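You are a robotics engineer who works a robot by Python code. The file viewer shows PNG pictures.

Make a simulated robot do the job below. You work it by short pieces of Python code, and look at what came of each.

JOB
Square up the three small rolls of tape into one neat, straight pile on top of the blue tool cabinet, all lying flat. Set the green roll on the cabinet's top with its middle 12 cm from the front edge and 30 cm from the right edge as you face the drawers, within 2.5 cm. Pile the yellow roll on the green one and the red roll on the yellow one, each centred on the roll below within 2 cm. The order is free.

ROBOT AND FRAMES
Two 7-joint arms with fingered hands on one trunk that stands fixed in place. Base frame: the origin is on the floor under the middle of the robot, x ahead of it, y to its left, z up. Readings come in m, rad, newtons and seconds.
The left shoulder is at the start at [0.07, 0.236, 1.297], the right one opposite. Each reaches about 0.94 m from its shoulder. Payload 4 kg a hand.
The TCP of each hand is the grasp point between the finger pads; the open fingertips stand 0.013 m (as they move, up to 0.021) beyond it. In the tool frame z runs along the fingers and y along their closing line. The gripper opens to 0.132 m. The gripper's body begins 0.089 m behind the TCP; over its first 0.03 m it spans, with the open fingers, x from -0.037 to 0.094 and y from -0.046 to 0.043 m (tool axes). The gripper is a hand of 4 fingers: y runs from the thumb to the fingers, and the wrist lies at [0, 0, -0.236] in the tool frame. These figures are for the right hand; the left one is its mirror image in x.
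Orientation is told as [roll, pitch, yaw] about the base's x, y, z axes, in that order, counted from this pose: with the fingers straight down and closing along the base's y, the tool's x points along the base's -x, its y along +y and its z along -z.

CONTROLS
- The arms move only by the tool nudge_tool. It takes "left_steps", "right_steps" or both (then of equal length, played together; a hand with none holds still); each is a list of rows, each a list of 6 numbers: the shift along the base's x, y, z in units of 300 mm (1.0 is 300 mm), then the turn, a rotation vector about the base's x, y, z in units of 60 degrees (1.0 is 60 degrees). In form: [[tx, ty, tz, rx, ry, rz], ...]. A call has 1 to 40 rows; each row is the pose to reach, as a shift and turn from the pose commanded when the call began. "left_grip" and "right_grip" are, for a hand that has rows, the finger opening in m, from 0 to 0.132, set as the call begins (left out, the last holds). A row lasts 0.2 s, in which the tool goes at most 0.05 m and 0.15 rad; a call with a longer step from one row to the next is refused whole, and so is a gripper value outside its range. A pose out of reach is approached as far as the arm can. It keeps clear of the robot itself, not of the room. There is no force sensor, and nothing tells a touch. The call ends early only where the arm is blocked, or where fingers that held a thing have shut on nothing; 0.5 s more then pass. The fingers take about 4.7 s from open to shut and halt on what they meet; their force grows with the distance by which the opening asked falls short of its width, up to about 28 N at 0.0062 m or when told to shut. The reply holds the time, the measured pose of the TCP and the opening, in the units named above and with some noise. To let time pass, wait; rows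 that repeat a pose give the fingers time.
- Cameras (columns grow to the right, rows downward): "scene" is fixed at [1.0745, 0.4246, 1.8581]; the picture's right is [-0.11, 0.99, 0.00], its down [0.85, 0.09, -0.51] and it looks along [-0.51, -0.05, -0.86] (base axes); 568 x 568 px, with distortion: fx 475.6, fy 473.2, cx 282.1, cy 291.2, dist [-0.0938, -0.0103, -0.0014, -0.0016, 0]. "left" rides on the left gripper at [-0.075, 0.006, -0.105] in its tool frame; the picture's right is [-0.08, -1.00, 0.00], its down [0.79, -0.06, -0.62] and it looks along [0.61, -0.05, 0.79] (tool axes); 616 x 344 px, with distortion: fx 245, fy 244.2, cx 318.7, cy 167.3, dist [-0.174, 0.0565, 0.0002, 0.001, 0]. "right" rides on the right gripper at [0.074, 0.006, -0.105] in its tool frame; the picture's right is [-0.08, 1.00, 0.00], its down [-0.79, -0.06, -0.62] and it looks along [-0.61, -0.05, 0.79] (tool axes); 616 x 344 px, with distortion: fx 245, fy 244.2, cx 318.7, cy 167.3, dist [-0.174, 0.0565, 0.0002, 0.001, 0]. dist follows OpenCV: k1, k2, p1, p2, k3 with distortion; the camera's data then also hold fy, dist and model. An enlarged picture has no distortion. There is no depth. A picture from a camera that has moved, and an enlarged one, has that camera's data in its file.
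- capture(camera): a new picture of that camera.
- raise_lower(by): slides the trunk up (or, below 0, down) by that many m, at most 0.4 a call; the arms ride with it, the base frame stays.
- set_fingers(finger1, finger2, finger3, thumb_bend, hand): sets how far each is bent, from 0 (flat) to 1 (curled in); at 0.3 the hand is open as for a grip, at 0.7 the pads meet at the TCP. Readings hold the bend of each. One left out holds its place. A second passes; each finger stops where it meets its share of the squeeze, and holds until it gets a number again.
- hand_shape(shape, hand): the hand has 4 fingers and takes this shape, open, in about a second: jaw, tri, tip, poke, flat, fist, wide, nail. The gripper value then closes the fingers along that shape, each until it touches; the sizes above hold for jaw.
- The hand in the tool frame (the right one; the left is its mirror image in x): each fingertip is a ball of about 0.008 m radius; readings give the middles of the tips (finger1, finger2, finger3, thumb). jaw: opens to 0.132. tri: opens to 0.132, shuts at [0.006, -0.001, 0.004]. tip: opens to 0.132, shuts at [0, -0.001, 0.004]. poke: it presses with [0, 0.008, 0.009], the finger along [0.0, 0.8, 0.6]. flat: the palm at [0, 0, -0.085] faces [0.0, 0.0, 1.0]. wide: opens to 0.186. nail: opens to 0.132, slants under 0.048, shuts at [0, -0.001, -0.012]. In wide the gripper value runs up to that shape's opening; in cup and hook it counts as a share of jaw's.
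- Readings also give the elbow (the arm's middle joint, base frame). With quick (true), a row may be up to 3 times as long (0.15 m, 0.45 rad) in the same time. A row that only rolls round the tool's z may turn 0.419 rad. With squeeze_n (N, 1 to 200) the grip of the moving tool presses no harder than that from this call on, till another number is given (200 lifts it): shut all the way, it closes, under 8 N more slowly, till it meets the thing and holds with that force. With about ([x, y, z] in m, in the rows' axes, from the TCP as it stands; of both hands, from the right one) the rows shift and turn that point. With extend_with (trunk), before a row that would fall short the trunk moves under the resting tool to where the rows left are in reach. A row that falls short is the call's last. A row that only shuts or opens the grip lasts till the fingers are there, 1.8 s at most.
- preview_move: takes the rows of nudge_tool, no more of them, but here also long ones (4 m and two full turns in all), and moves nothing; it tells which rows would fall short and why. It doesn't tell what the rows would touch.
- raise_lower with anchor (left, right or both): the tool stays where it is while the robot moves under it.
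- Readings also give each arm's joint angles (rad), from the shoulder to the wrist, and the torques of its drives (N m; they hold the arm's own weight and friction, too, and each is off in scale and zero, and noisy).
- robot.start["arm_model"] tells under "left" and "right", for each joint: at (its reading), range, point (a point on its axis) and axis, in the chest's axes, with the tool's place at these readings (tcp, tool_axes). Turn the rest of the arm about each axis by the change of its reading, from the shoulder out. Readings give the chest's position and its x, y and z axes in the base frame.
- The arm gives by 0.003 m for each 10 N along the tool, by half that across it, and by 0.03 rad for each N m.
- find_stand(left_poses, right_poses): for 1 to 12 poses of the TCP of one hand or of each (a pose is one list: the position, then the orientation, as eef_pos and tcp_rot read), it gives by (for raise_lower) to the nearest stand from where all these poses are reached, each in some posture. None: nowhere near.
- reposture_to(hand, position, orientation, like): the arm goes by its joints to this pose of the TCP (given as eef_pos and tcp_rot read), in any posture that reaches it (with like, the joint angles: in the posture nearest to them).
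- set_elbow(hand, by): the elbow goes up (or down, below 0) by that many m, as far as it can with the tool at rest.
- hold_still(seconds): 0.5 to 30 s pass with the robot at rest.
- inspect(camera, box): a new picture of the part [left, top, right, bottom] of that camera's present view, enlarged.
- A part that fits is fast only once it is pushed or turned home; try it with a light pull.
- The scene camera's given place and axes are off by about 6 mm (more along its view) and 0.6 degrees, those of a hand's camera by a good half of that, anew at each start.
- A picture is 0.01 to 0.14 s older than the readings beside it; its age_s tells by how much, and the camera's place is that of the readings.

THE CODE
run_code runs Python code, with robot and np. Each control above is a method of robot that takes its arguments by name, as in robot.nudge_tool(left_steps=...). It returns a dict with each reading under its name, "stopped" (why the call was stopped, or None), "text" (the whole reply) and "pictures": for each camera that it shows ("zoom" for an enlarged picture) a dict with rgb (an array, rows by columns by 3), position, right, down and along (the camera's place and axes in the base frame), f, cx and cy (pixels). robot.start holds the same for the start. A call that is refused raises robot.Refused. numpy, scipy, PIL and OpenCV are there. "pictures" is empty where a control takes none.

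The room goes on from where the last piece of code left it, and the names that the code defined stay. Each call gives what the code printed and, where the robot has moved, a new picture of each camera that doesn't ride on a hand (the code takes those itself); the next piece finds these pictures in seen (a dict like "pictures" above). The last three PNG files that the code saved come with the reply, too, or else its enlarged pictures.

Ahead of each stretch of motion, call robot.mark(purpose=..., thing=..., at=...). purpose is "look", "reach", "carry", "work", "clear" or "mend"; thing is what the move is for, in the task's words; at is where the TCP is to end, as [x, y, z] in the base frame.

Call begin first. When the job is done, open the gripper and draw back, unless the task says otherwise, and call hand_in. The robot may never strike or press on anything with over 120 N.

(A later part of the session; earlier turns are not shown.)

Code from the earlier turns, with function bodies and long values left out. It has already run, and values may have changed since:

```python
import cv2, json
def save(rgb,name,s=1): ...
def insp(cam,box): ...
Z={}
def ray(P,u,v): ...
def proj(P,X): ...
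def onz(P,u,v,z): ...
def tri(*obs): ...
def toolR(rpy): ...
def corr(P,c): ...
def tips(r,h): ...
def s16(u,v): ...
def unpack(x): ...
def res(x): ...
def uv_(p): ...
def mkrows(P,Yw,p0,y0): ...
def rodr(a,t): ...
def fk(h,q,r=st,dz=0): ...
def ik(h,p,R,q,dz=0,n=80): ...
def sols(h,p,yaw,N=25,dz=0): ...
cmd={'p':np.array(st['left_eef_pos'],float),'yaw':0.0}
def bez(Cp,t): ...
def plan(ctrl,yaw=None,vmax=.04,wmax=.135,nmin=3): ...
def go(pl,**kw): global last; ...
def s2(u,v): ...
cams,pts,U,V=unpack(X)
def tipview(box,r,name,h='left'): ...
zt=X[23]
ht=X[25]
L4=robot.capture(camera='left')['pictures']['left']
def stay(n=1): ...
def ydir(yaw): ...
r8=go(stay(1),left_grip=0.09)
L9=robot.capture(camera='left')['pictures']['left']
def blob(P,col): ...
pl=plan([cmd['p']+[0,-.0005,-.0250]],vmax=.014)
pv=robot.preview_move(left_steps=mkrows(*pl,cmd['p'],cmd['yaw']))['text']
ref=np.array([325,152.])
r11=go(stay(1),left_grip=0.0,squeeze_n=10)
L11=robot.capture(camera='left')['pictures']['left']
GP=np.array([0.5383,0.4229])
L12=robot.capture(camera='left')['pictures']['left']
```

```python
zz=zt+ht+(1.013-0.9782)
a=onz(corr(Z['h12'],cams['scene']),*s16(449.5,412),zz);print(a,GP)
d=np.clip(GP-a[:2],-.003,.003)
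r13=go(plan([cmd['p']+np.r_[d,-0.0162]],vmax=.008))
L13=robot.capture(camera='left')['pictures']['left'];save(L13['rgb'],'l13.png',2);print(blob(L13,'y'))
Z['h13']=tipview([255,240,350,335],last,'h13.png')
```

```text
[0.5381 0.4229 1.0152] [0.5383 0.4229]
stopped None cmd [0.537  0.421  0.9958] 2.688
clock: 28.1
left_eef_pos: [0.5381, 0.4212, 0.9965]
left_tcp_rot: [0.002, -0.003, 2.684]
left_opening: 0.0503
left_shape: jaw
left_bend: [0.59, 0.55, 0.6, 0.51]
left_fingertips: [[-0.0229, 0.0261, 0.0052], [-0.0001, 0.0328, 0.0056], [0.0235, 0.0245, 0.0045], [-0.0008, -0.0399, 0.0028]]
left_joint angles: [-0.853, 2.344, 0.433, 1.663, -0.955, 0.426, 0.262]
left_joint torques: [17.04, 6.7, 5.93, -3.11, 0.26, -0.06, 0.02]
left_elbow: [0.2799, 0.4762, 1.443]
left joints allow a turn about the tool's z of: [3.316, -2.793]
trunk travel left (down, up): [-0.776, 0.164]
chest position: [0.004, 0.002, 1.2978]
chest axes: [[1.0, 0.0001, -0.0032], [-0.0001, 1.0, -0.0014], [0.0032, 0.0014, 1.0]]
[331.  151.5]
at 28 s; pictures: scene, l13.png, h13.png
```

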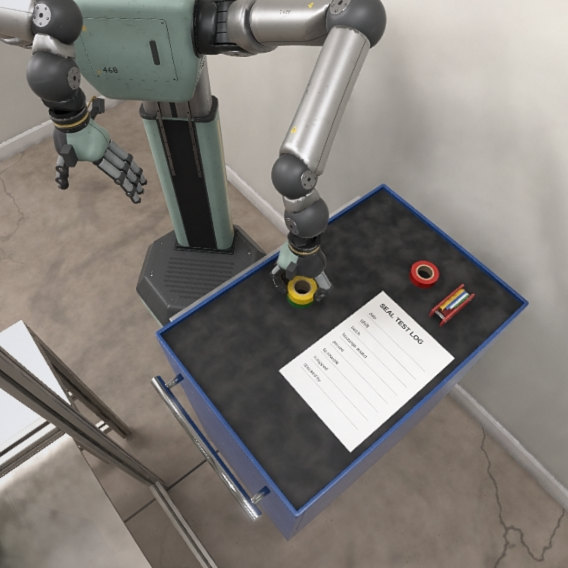

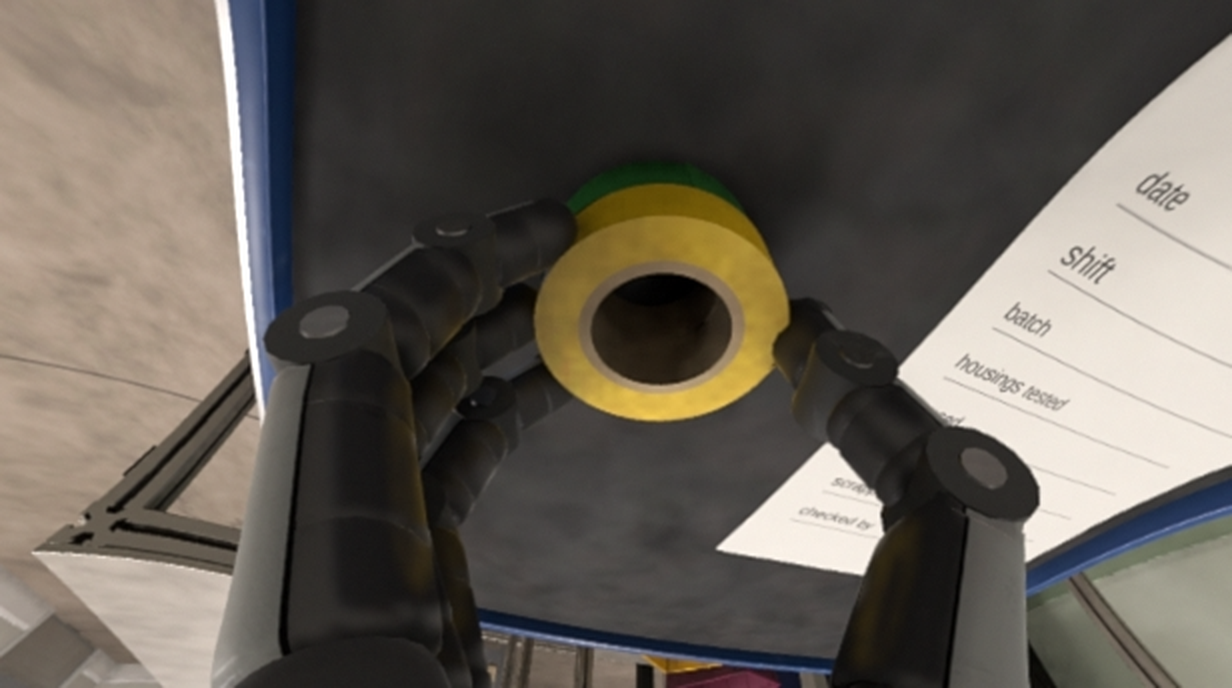

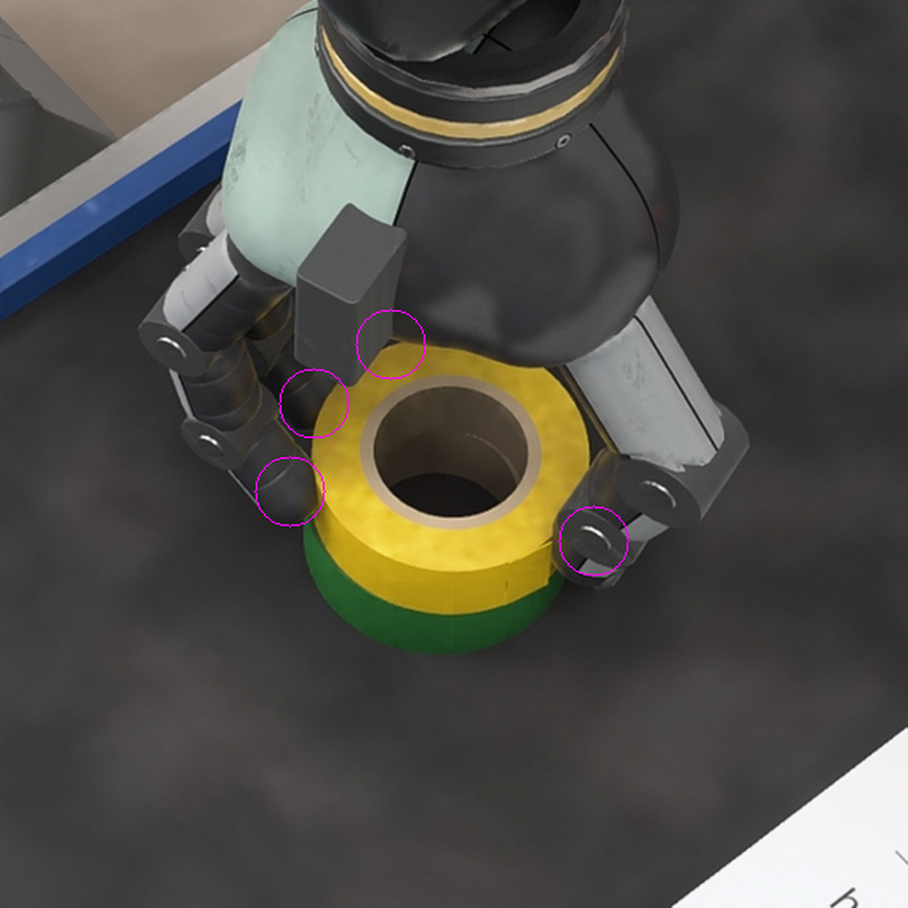

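```python
zr_=insp('scene',[395,245,495,345]);print('red shift px',blob(zr_,'r')-blob(Z['r'],'r'))
rp=pts['R'][:2]+0.001*ydir(185)
c=cmd['p']
pl=plan([np.r_[c[:2],1.12],np.r_[rp,1.10],np.r_[rp,1.004]],185,vmax=.036)
pv=robot.preview_move(left_steps=mkrows(*pl,cmd['p'],cmd['yaw']))['text'];print(pv);print(pl[0][:5]-c)
if pv.startswith('every') and np.linalg.norm(blob(zr_,'r')-blob(Z['r'],'r'))<8:
    robot.mark(purpose='clear',thing='yellow roll of tape',at=cmd['p'].tolist())
    r14=go(stay(1),left_grip=0.09)
    if r14['left_opening']>0.08:
        robot.mark(purpose='reach',thing='red roll of tape',at=[float(rp[0]),float(rp[1]),0.978])
        r15=go(pl)
L15=robot.capture(camera='left')['pictures']['left'];save(L15['rgb'],'l15.png',2)
Z['h15']=tipview([375,215,495,335],last,'h15.png')
print(proj(corr(L15,cams['left']),pts['R'])*2,uv_(np.array(last['left_elbow'])))
```

```text
red shift px [0. 0.]
every row is in reach
left fingertips at the last pose, as now bent (base frame): [[0.438, 0.668, 0.999], [0.462, 0.663, 0.999], [0.484, 0.673, 0.999], [0.455, 0.736, 1.001]]
[[-0.0001  0.0003  0.0075]
 [-0.0015  0.0053  0.0278]
 [-0.0064  0.0224  0.0525]
 [-0.0145  0.0505  0.0711]
 [-0.0236  0.0825  0.0816]]
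stopped None cmd [0.537  0.421  0.9958] 2.688
clock: 30.2
left_eef_pos: [0.5396, 0.4222, 0.9942]
left_tcp_rot: [0.002, -0.003, 2.686]
left_opening: 0.0901
left_shape: jaw
left_bend: [0.43, 0.43, 0.43, 0.43]
left_fingertips: [[-0.0236, 0.0529, 0.0046], [0.0004, 0.0536, 0.0049], [0.0231, 0.0519, 0.0049], [0.0005, -0.0547, 0.004]]
left_joint angles: [-0.855, 2.344, 0.433, 1.663, -0.953, 0.422, 0.262]
left_joint torques: [18.75, 6.87, 6.41, -3.24, 0.01, -0.08, 0.06]
left_elbow: [0.2757, 0.4756, 1.44]
left joints allow a turn about the tool's z of: [3.316, -2.793]
trunk travel left (down, up): [-0.776, 0.164]
chest position: [0.0047, 0.0024, 1.2968]
chest axes: [[1.0, 0.0, -0.0036], [0.0, 1.0, -0.0016], [0.0036, 0.0016, 1.0]]
stopped None cmd [0.4587 0.6944 1.004 ] 3.229
clock: 33.3
left_eef_pos: [0.4613, 0.6968, 1.0026]
left_tcp_rot: [0.0, 0.002, -3.057]
left_opening: 0.0899
left_shape: jaw
left_bend: [0.43, 0.43, 0.43, 0.43]
left_fingertips: [[-0.0236, 0.0529, 0.0046], [0.0004, 0.0536, 0.0049], [0.0231, 0.0519, 0.0049], [0.0005, -0.0547, 0.004]]
left_joint angles: [-0.78, 2.093, 0.136, 1.126, -1.049, 0.621, 0.061]
left_joint torques: [15.5, 12.56, 4.95, -4.15, -0.05, -0.15, 0.07]
left_elbow: [0.2152, 0.5364, 1.4018]
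left joints allow a turn about the tool's z of: [4.189, -3.142]
trunk travel left (down, up): [-0.776, 0.164]
chest position: [0.0035, 0.0031, 1.2969]
chest axes: [[1.0, 0.0, -0.0031], [0.0, 1.0, -0.0025], [0.0031, 0.0025, 1.0]]
[[639.4242 271.0566]] [ 0.6003 -0.0357  1.4018]
at 33 s; pictures: scene, l15.png, h15.png
```

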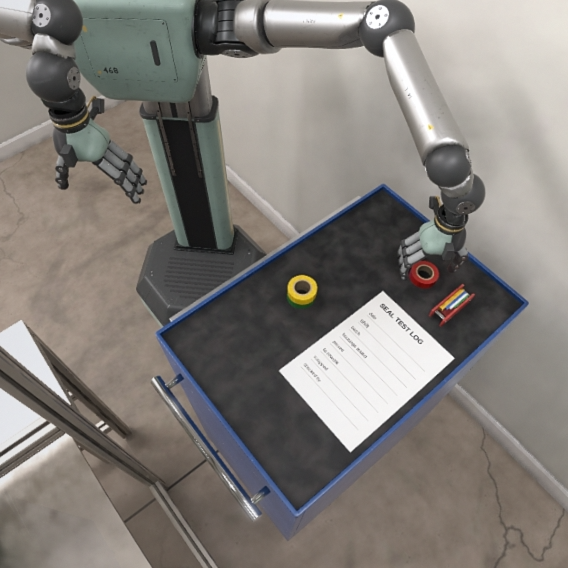

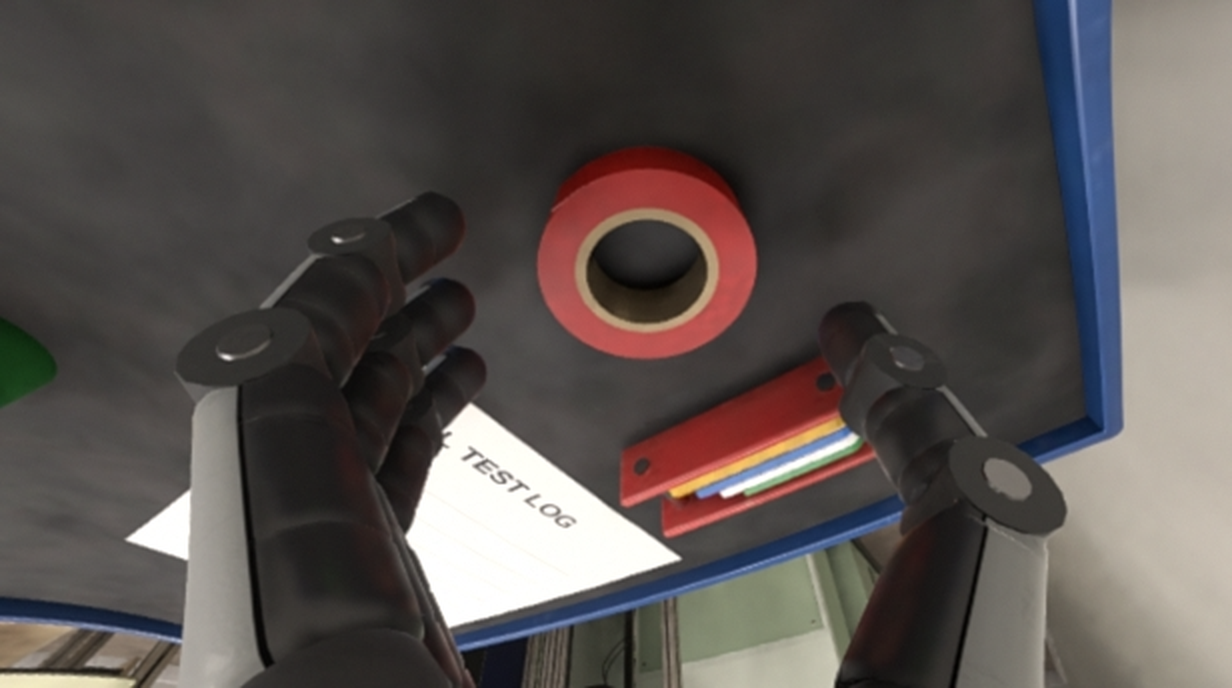

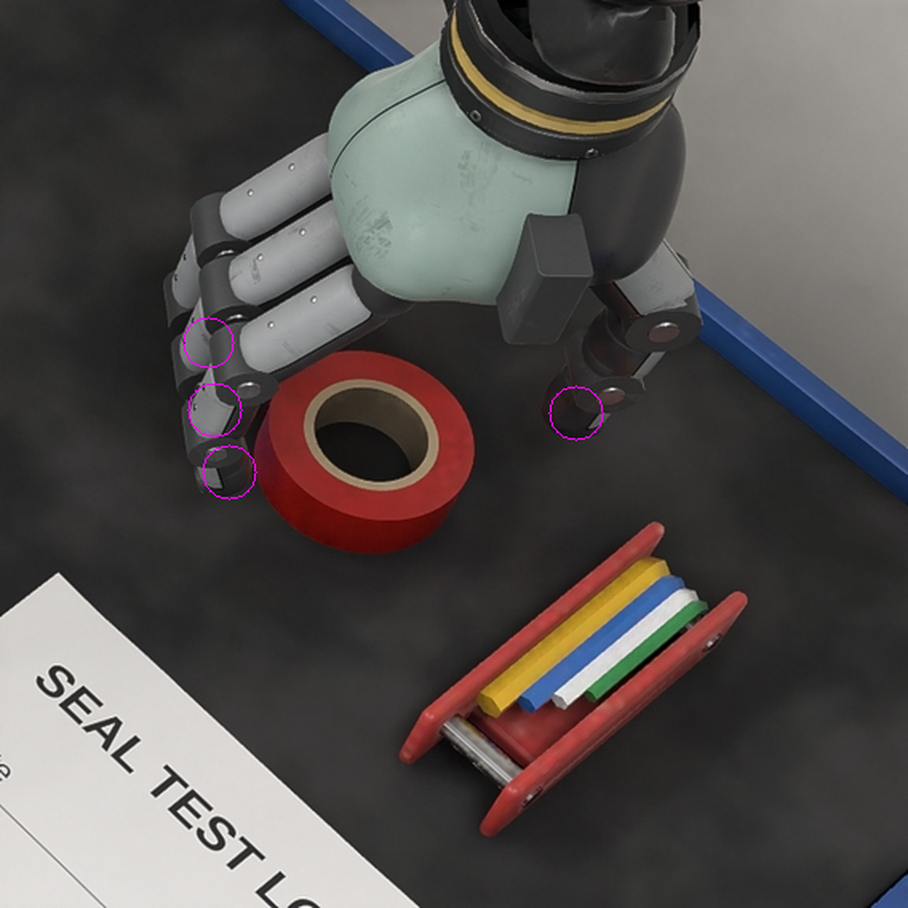

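```python
Z['pile2']=insp('scene',[255,240,350,335]);save(Z['pile2']['rgb'],'pile2.png',1.6)
r16=go(plan([cmd['p']+[-.003,-.0018,-.0243]],vmax=.014))
L16=robot.capture(camera='left')['pictures']['left'];b=blob(L16,'r');print(b,ref)
if np.linalg.norm(b-ref)<12 and abs(r16['left_eef_pos'][2]-.978)<.002:
    r17=go(stay(1),left_grip=0.0,squeeze_n=10)
    L17=robot.capture(camera='left')['pictures']['left'];b=blob(L17,'r');print(b)
    if 0.044<r17['left_opening']<0.064 and np.linalg.norm(b-ref)<12:
        tp=np.array([0.5360,0.4205])
        robot.mark(purpose='carry',thing='red roll of tape',at=[float(tp[0]),float(tp[1]),1.015])
        c=cmd['p']
        r18=go(plan([np.r_[c[:2],1.10],np.r_[tp,1.13],np.r_[tp,1.035]],175,vmax=.036))
L18=robot.capture(camera='left')['pictures']['left'];save(L18['rgb'],'l18.png',2);print(blob(L18,'r'))
Z['h18']=tipview([255,240,350,335],last,'h18.png')
```

```text
stopped None cmd [0.4557 0.6926 0.9797] 3.229
clock: 34.4
left_eef_pos: [0.4552, 0.6948, 0.9786]
left_tcp_rot: [0.0, 0.002, -3.057]
left_opening: 0.0899
left_shape: jaw
left_bend: [0.43, 0.43, 0.43, 0.43]
left_fingertips: [[-0.0236, 0.0529, 0.0046], [0.0004, 0.0536, 0.0049], [0.0231, 0.0519, 0.0049], [0.0005, -0.0547, 0.004]]
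left_joint angles: [-0.815, 2.066, 0.15, 1.15, -1.009, 0.585, 0.087]
left_joint torques: [15.5, 12.17, 4.97, -4.2, 0.01, -0.07, 0.03]
left_elbow: [0.2137, 0.5408, 1.3916]
left joints allow a turn about the tool's z of: [4.189, -3.142]
trunk travel left (down, up): [-0.776, 0.164]
chest position: [0.0038, 0.003, 1.2969]
chest axes: [[1.0, 0.0, -0.0033], [0.0, 1.0, -0.0024], [0.0033, 0.0024, 1.0]]
[328.5 155. ] [325. 152.]
stopped None cmd [0.4557 0.6926 0.9797] 3.229
clock: 37.6
left_eef_pos: [0.4552, 0.695, 0.9788]
left_tcp_rot: [0.0, 0.002, -3.057]
left_opening: 0.0502
left_shape: jaw
left_bend: [0.62, 0.55, 0.6, 0.5]
left_fingertips: [[-0.0224, 0.0227, 0.0055], [0.0003, 0.0332, 0.0053], [0.0233, 0.0245, 0.0047], [0.0007, -0.0421, 0.0035]]
left_joint angles: [-0.815, 2.066, 0.15, 1.15, -1.009, 0.585, 0.087]
left_joint torques: [15.24, 12.08, 5.21, -4.05, 0.05, -0.06, 0.04]
left_elbow: [0.2137, 0.5408, 1.3916]
left joints allow a turn about the tool's z of: [4.189, -3.142]
trunk travel left (down, up): [-0.776, 0.164]
chest position: [0.0038, 0.003, 1.2969]
chest axes: [[1.0, 0.0, -0.0033], [0.0, 1.0, -0.0024], [0.0033, 0.0024, 1.0]]
[333.  155.5]
stopped None cmd [0.536  0.4205 1.035 ] 3.054
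clock: 40.7
left_eef_pos: [0.535, 0.4208, 1.0355]
left_tcp_rot: [0.002, -0.004, 3.058]
left_opening: 0.0509
left_shape: jaw
left_bend: [0.62, 0.55, 0.6, 0.5]
left_fingertips: [[-0.0224, 0.0227, 0.0055], [-0.0003, 0.0317, 0.0044], [0.0227, 0.0244, 0.0055], [0.0007, -0.0421, 0.0035]]
left_joint angles: [-0.78, 2.321, 0.478, 1.677, -1.065, 0.454, 0.606]
left_joint torques: [18.41, 6.99, 6.64, -3.64, 0.13, -0.12, 0.02]
left_elbow: [0.2651, 0.4798, 1.4522]
left joints allow a turn about the tool's z of: [3.665, -2.443]
trunk travel left (down, up): [-0.776, 0.164]
chest position: [0.0049, 0.0024, 1.2961]
chest axes: [[1.0, 0.0, -0.0035], [0.0, 1.0, -0.0017], [0.0035, 0.0017, 1.0]]
[334.  155.5]
at 41 s; pictures: scene, pile2.png, l18.png, h18.png
```

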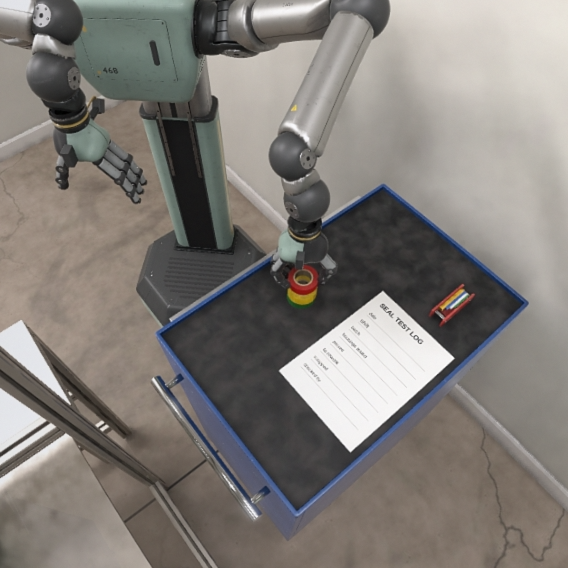

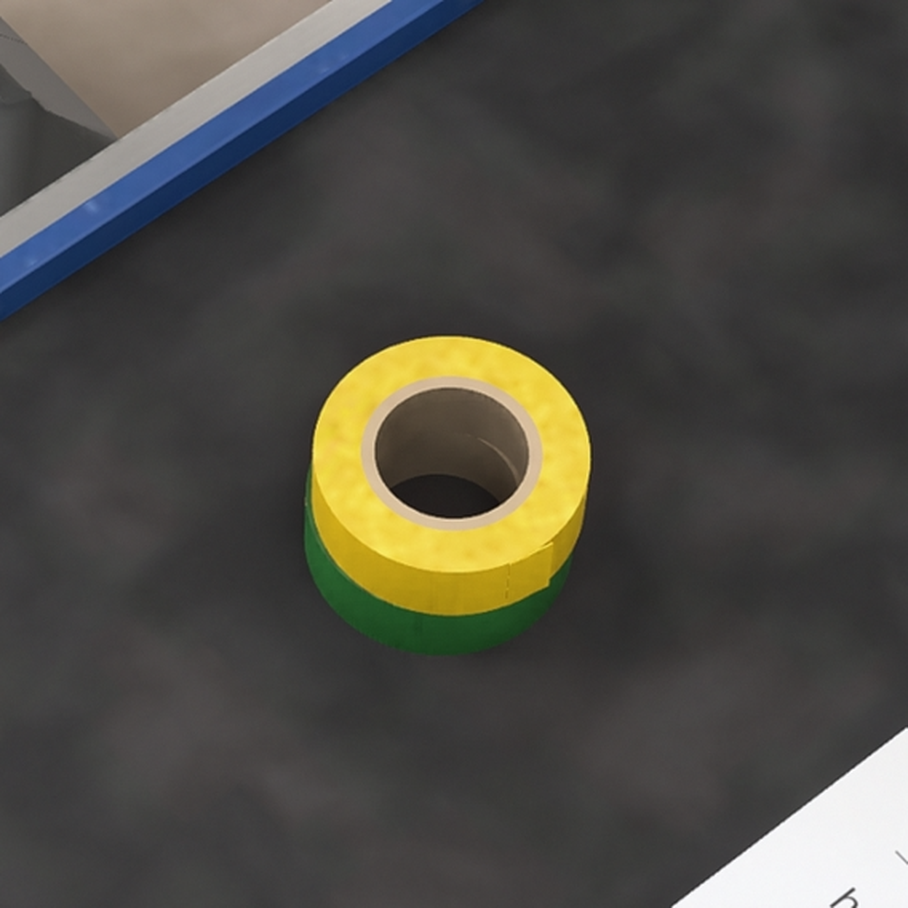

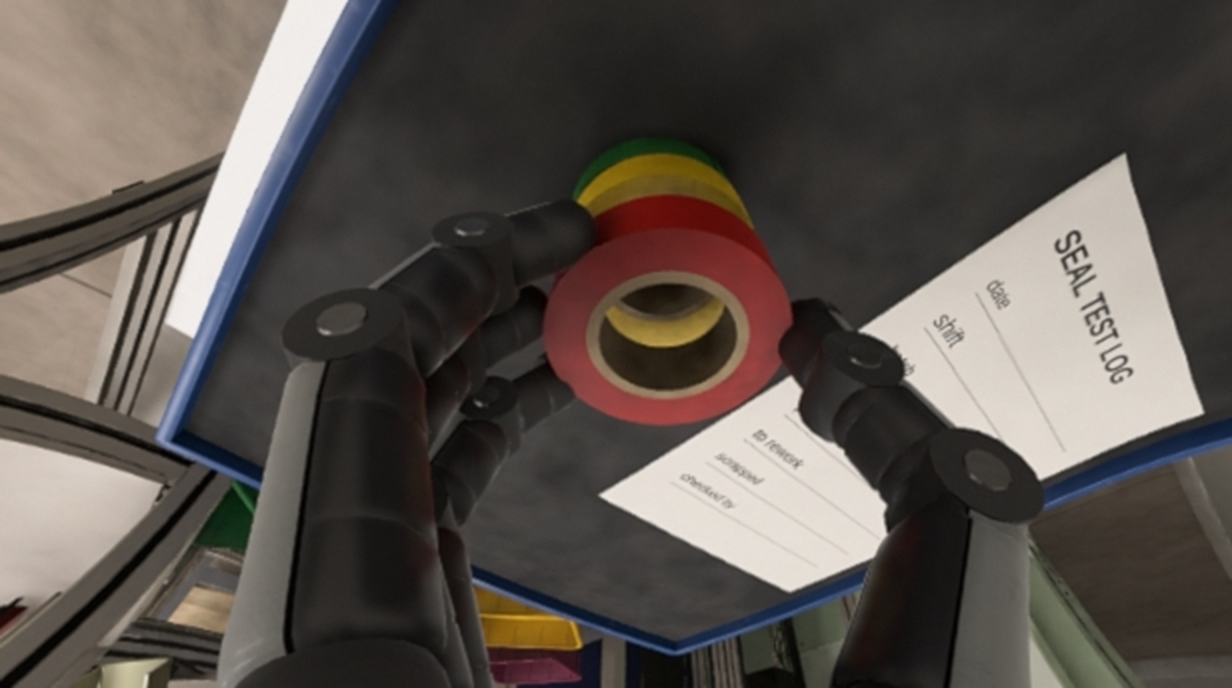

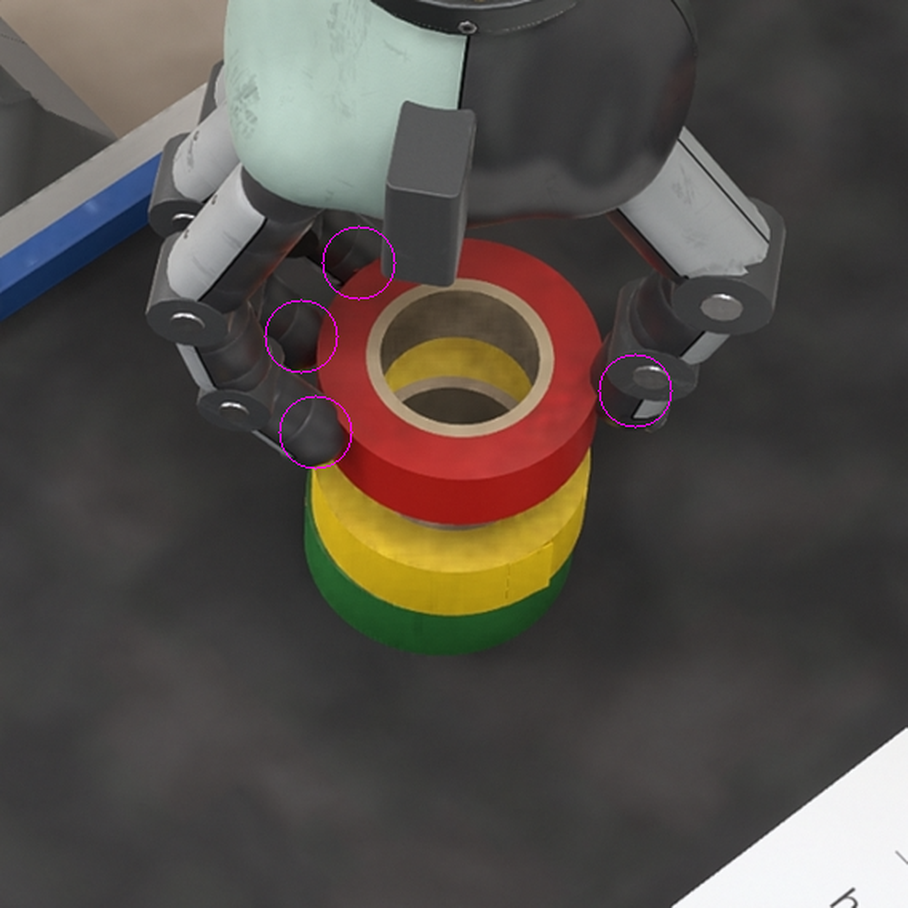

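```python
YP=onz(corr(Z['pile2'],cams['scene']),*s16(451.5,453),zt+2*ht)
a=onz(corr(Z['h18'],cams['scene']),*s16(460,357),zt+ht+1.0355-.9787);print(a,YP)
d=np.clip((YP[:2]+GP)/2-a[:2]-[.0005,.0007],-.003,.003);print(d)
r19=go(plan([cmd['p']+np.r_[d,-0.0190]],vmax=.009))
L19=robot.capture(camera='left')['pictures']['left'];save(L19['rgb'],'l19.png',2);print(blob(L19,'r'))
Z['h19']=tipview([255,240,350,335],last,'h19.png')
```

```text
[0.5377 0.4242 1.0372] [0.5388 0.4241 0.9993]
[ 0.0003 -0.0014]
stopped None cmd [0.5363 0.4191 1.016 ] 3.054
clock: 41.6
left_eef_pos: [0.5359, 0.419, 1.0158]
left_tcp_rot: [0.002, -0.004, 3.058]
left_opening: 0.0503
left_shape: jaw
left_bend: [0.62, 0.55, 0.6, 0.5]
left_fingertips: [[-0.0224, 0.0227, 0.0055], [-0.0003, 0.0317, 0.0044], [0.0227, 0.0244, 0.0055], [0.0007, -0.0421, 0.0035]]
left_joint angles: [-0.822, 2.32, 0.48, 1.677, -1.031, 0.428, 0.618]
left_joint torques: [18.05, 6.58, 6.36, -2.83, 0.1, -0.11, 0.09]
left_elbow: [0.2684, 0.481, 1.4457]
left joints allow a turn about the tool's z of: [3.665, -2.443]
trunk travel left (down, up): [-0.776, 0.164]
chest position: [0.0049, 0.0023, 1.2962]
chest axes: [[1.0, 0.0, -0.0036], [0.0, 1.0, -0.0016], [0.0036, 0.0016, 1.0]]
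[334. 156.]
at 42 s; pictures: scene, l19.png, h19.png
```

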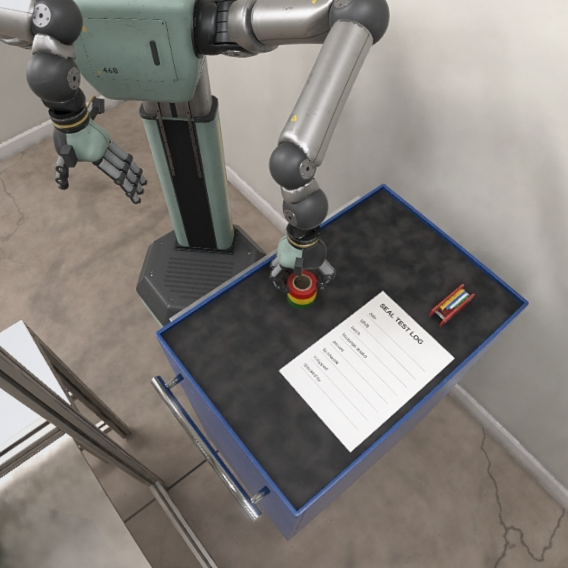

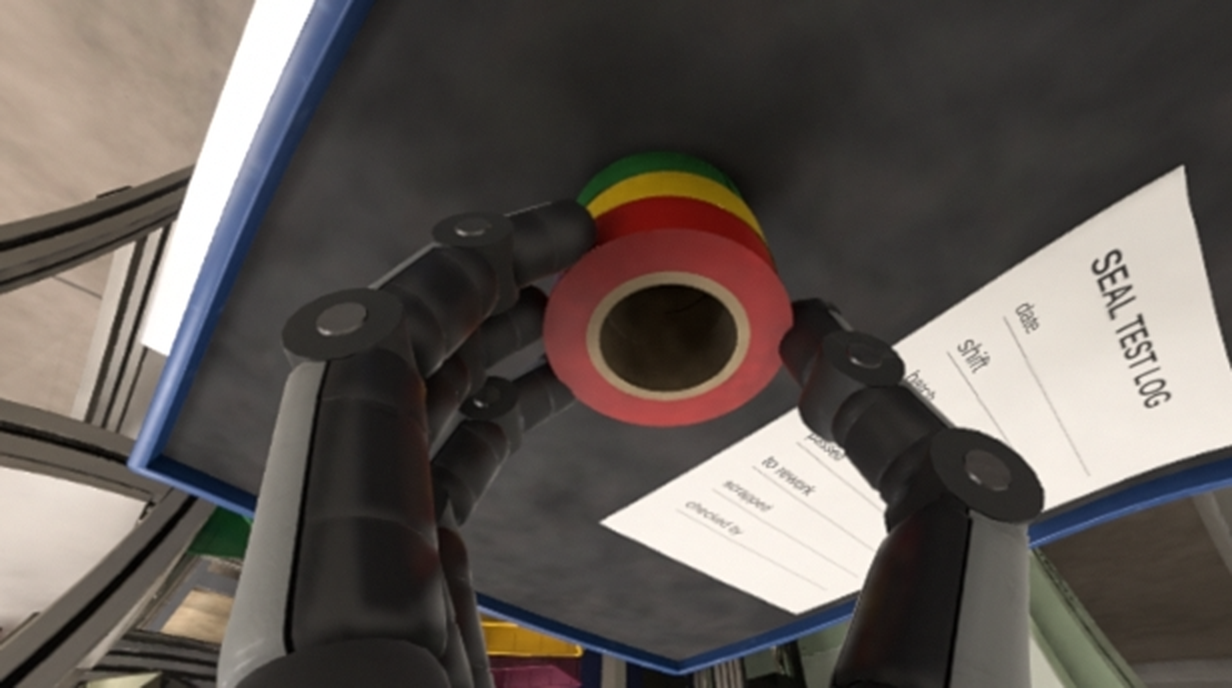

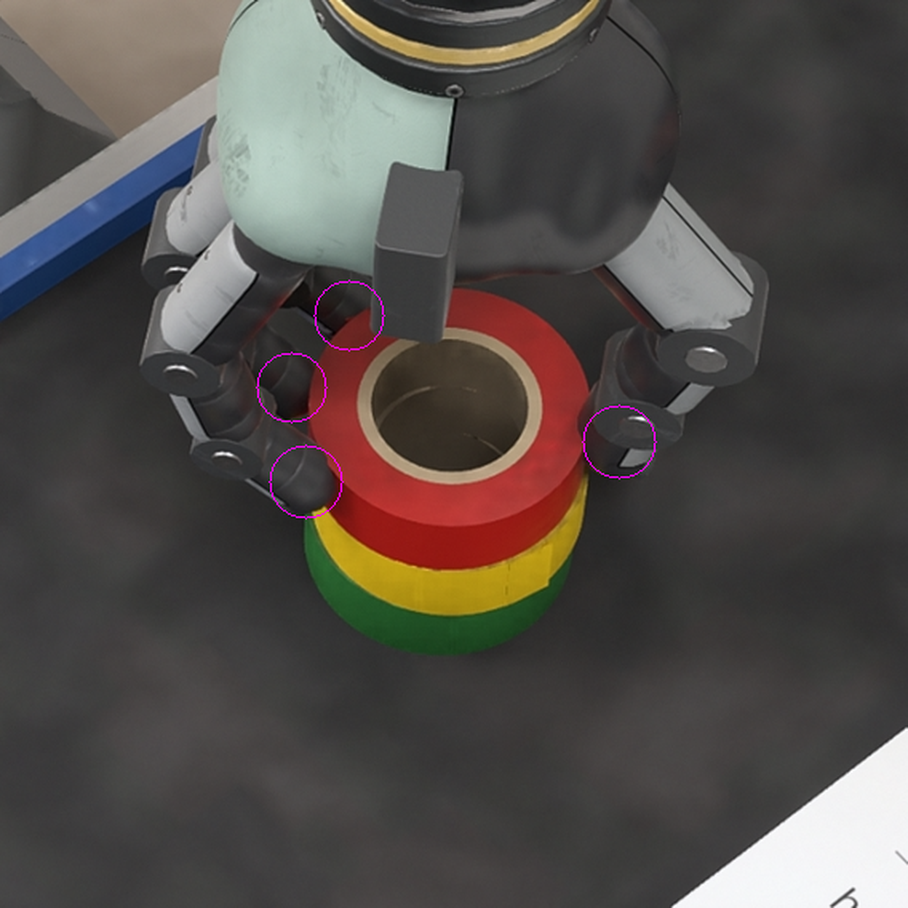

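```python
c=cmd['p'];end=np.array([0.46,0.43,1.19])
pl=plan([np.r_[c[:2],1.10],np.r_[c[:2],1.15],end],vmax=.036)
pv=robot.preview_move(left_steps=mkrows(*pl,cmd['p'],cmd['yaw']))['text'];print(pv)
if pv.startswith('every'):
    robot.mark(purpose='clear',thing='red roll of tape',at=end.tolist())
    r20=go(stay(1),left_grip=0.09)
    if r20['left_opening']>0.08: r21=go(pl,left_grip=0.132)
L21=robot.capture(camera='left')['pictures']['left'];save(L21['rgb'],'l21.png',2)
Z['fin']=insp('scene',[255,240,350,335]);save(Z['fin']['rgb'],'fin.png',1.6)
Z['finR']=insp('right',[480,20,616,150]);save(Z['finR']['rgb'],'finR.png',2)
```

```text
every row is in reach
left fingertips at the last pose, as now bent (base frame): [[0.435, 0.411, 1.185], [0.458, 0.399, 1.185], [0.481, 0.405, 1.185], [0.464, 0.473, 1.187]]
stopped None cmd [0.5363 0.4191 1.016 ] 3.054
clock: 43.5
left_eef_pos: [0.5362, 0.4191, 1.0153]
left_tcp_rot: [0.002, -0.002, 3.058]
left_opening: 0.0915
left_shape: jaw
left_bend: [0.43, 0.43, 0.43, 0.42]
left_fingertips: [[-0.0228, 0.0526, 0.006], [-0.0002, 0.0524, 0.0053], [0.0226, 0.0533, 0.0063], [0.0001, -0.0571, 0.0039]]
left_joint angles: [-0.822, 2.32, 0.48, 1.677, -1.031, 0.428, 0.62]
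left_joint torques: [18.7, 7.05, 6.84, -3.22, 0.06, -0.06, 0.06]
left_elbow: [0.2708, 0.4801, 1.444]
left joints allow a turn about the tool's z of: [3.665, -2.443]
trunk travel left (down, up): [-0.776, 0.164]
chest position: [0.005, 0.0023, 1.2961]
chest axes: [[1.0, 0.0, -0.0036], [0.0, 1.0, -0.0017], [0.0036, 0.0017, 1.0]]
stopped None cmd [0.46 0.43 1.19] 3.054
clock: 45.6
left_eef_pos: [0.4628, 0.4319, 1.1883]
left_tcp_rot: [0.002, -0.002, 3.058]
left_opening: 0.1318
left_shape: jaw
left_bend: [0.3, 0.3, 0.3, 0.3]
left_fingertips: [[-0.023, 0.0742, 0.0057], [0.0004, 0.0733, 0.0051], [0.023, 0.0743, 0.0049], [-0.0004, -0.0753, 0.0036]]
left_joint angles: [-0.269, 2.342, 0.309, 1.834, -1.286, 0.689, 0.515]
left_joint torques: [12.96, 10.46, 6.81, -4.73, -0.06, 0.03, 0.01]
left_elbow: [0.1665, 0.477, 1.5285]
left joints allow a turn about the tool's z of: [3.491, -2.443]
trunk travel left (down, up): [-0.776, 0.164]
chest position: [0.004, 0.0022, 1.2957]
chest axes: [[1.0, -0.0001, -0.0033], [0.0001, 1.0, -0.0019], [0.0033, 0.0019, 1.0]]
at 46 s; pictures: scene, l21.png, fin.png, finR.png
```

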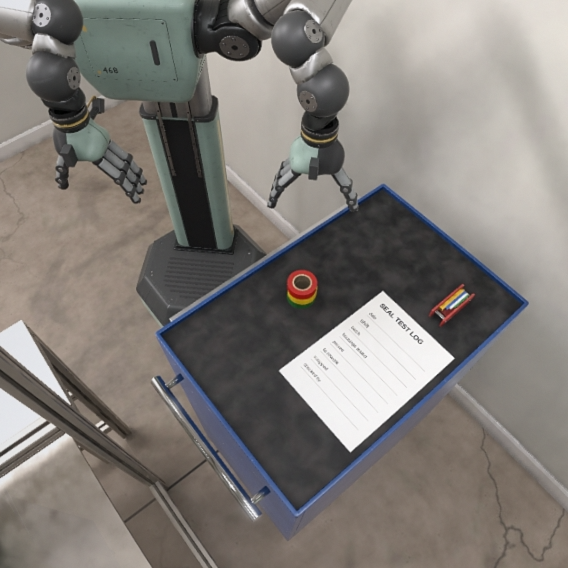

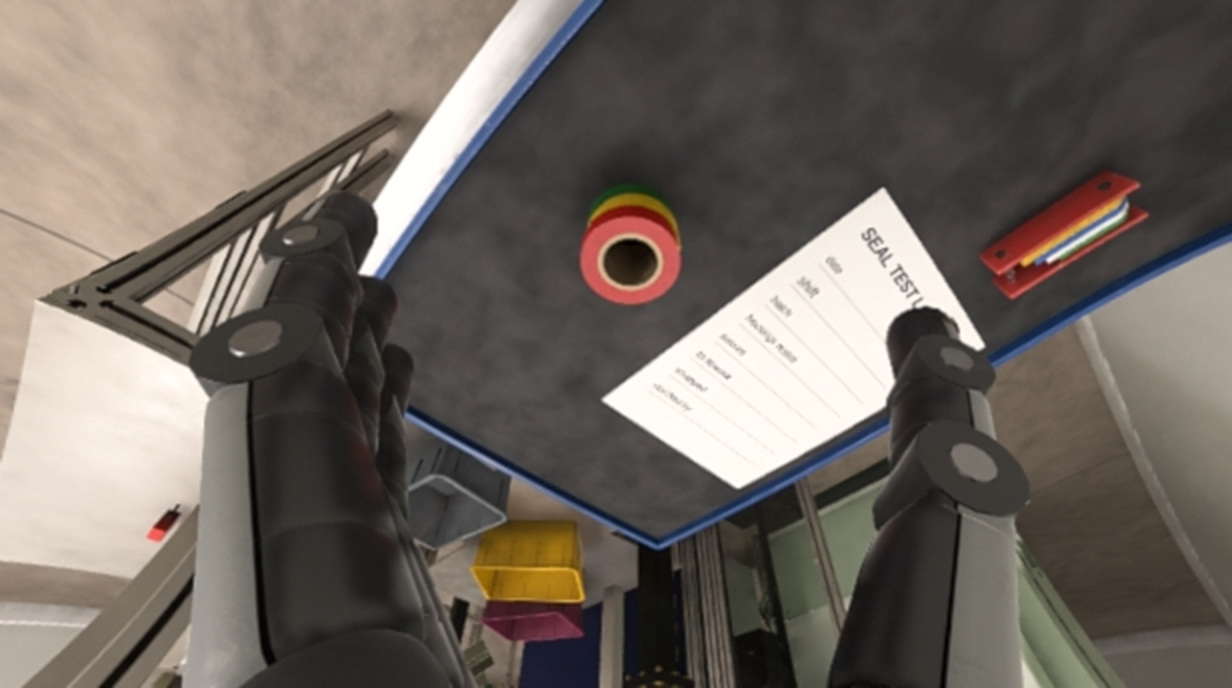

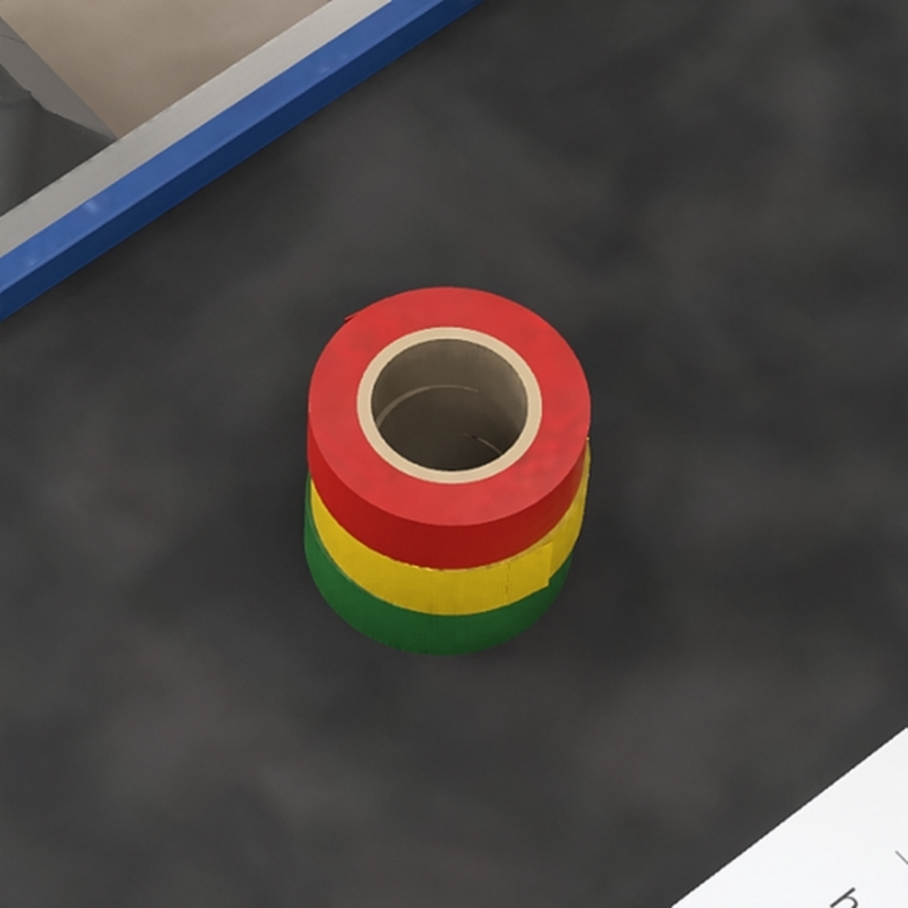

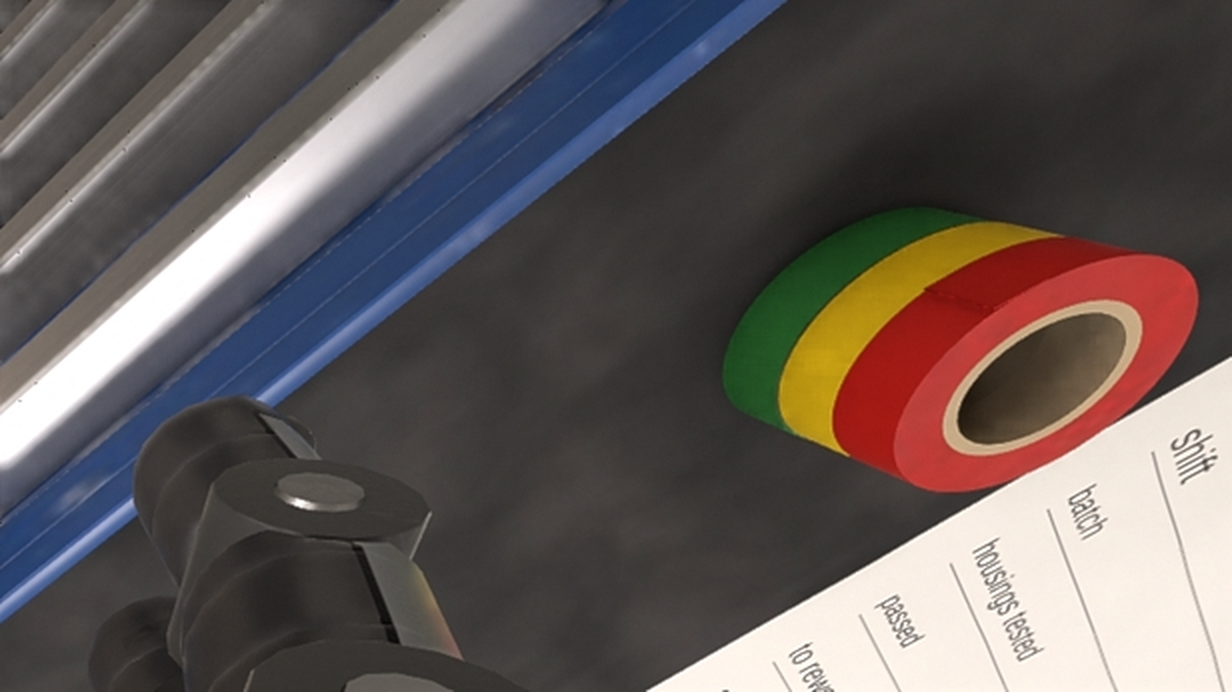

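```python
RP,e=tri((corr(Z['fin'],cams['scene']),*s16(449.5,404)),(corr(Z['finR'],cams['right']),*s2(1042,379)),(corr(L21,cams['left']),*s2(630.5,262)))
o=np.array([.0075,.0075,0])
print('red',uv_(RP)+o,e,'yellow',uv_(YP)+o,'green',uv_(np.r_[GP,zt+ht])+o,'height',RP[2]-zt)
```

```text
red [0.3006 0.1206 1.0175] [0.0014, 0.0, 0.0014] yellow [0.2996 0.1215 0.9993] green [0.2992 0.1203 0.9804] height 0.055965981672142284
at 46 s; pictures: none, as the robot has not moved
```

Request:
hand_in()

```text
Handed in.
```

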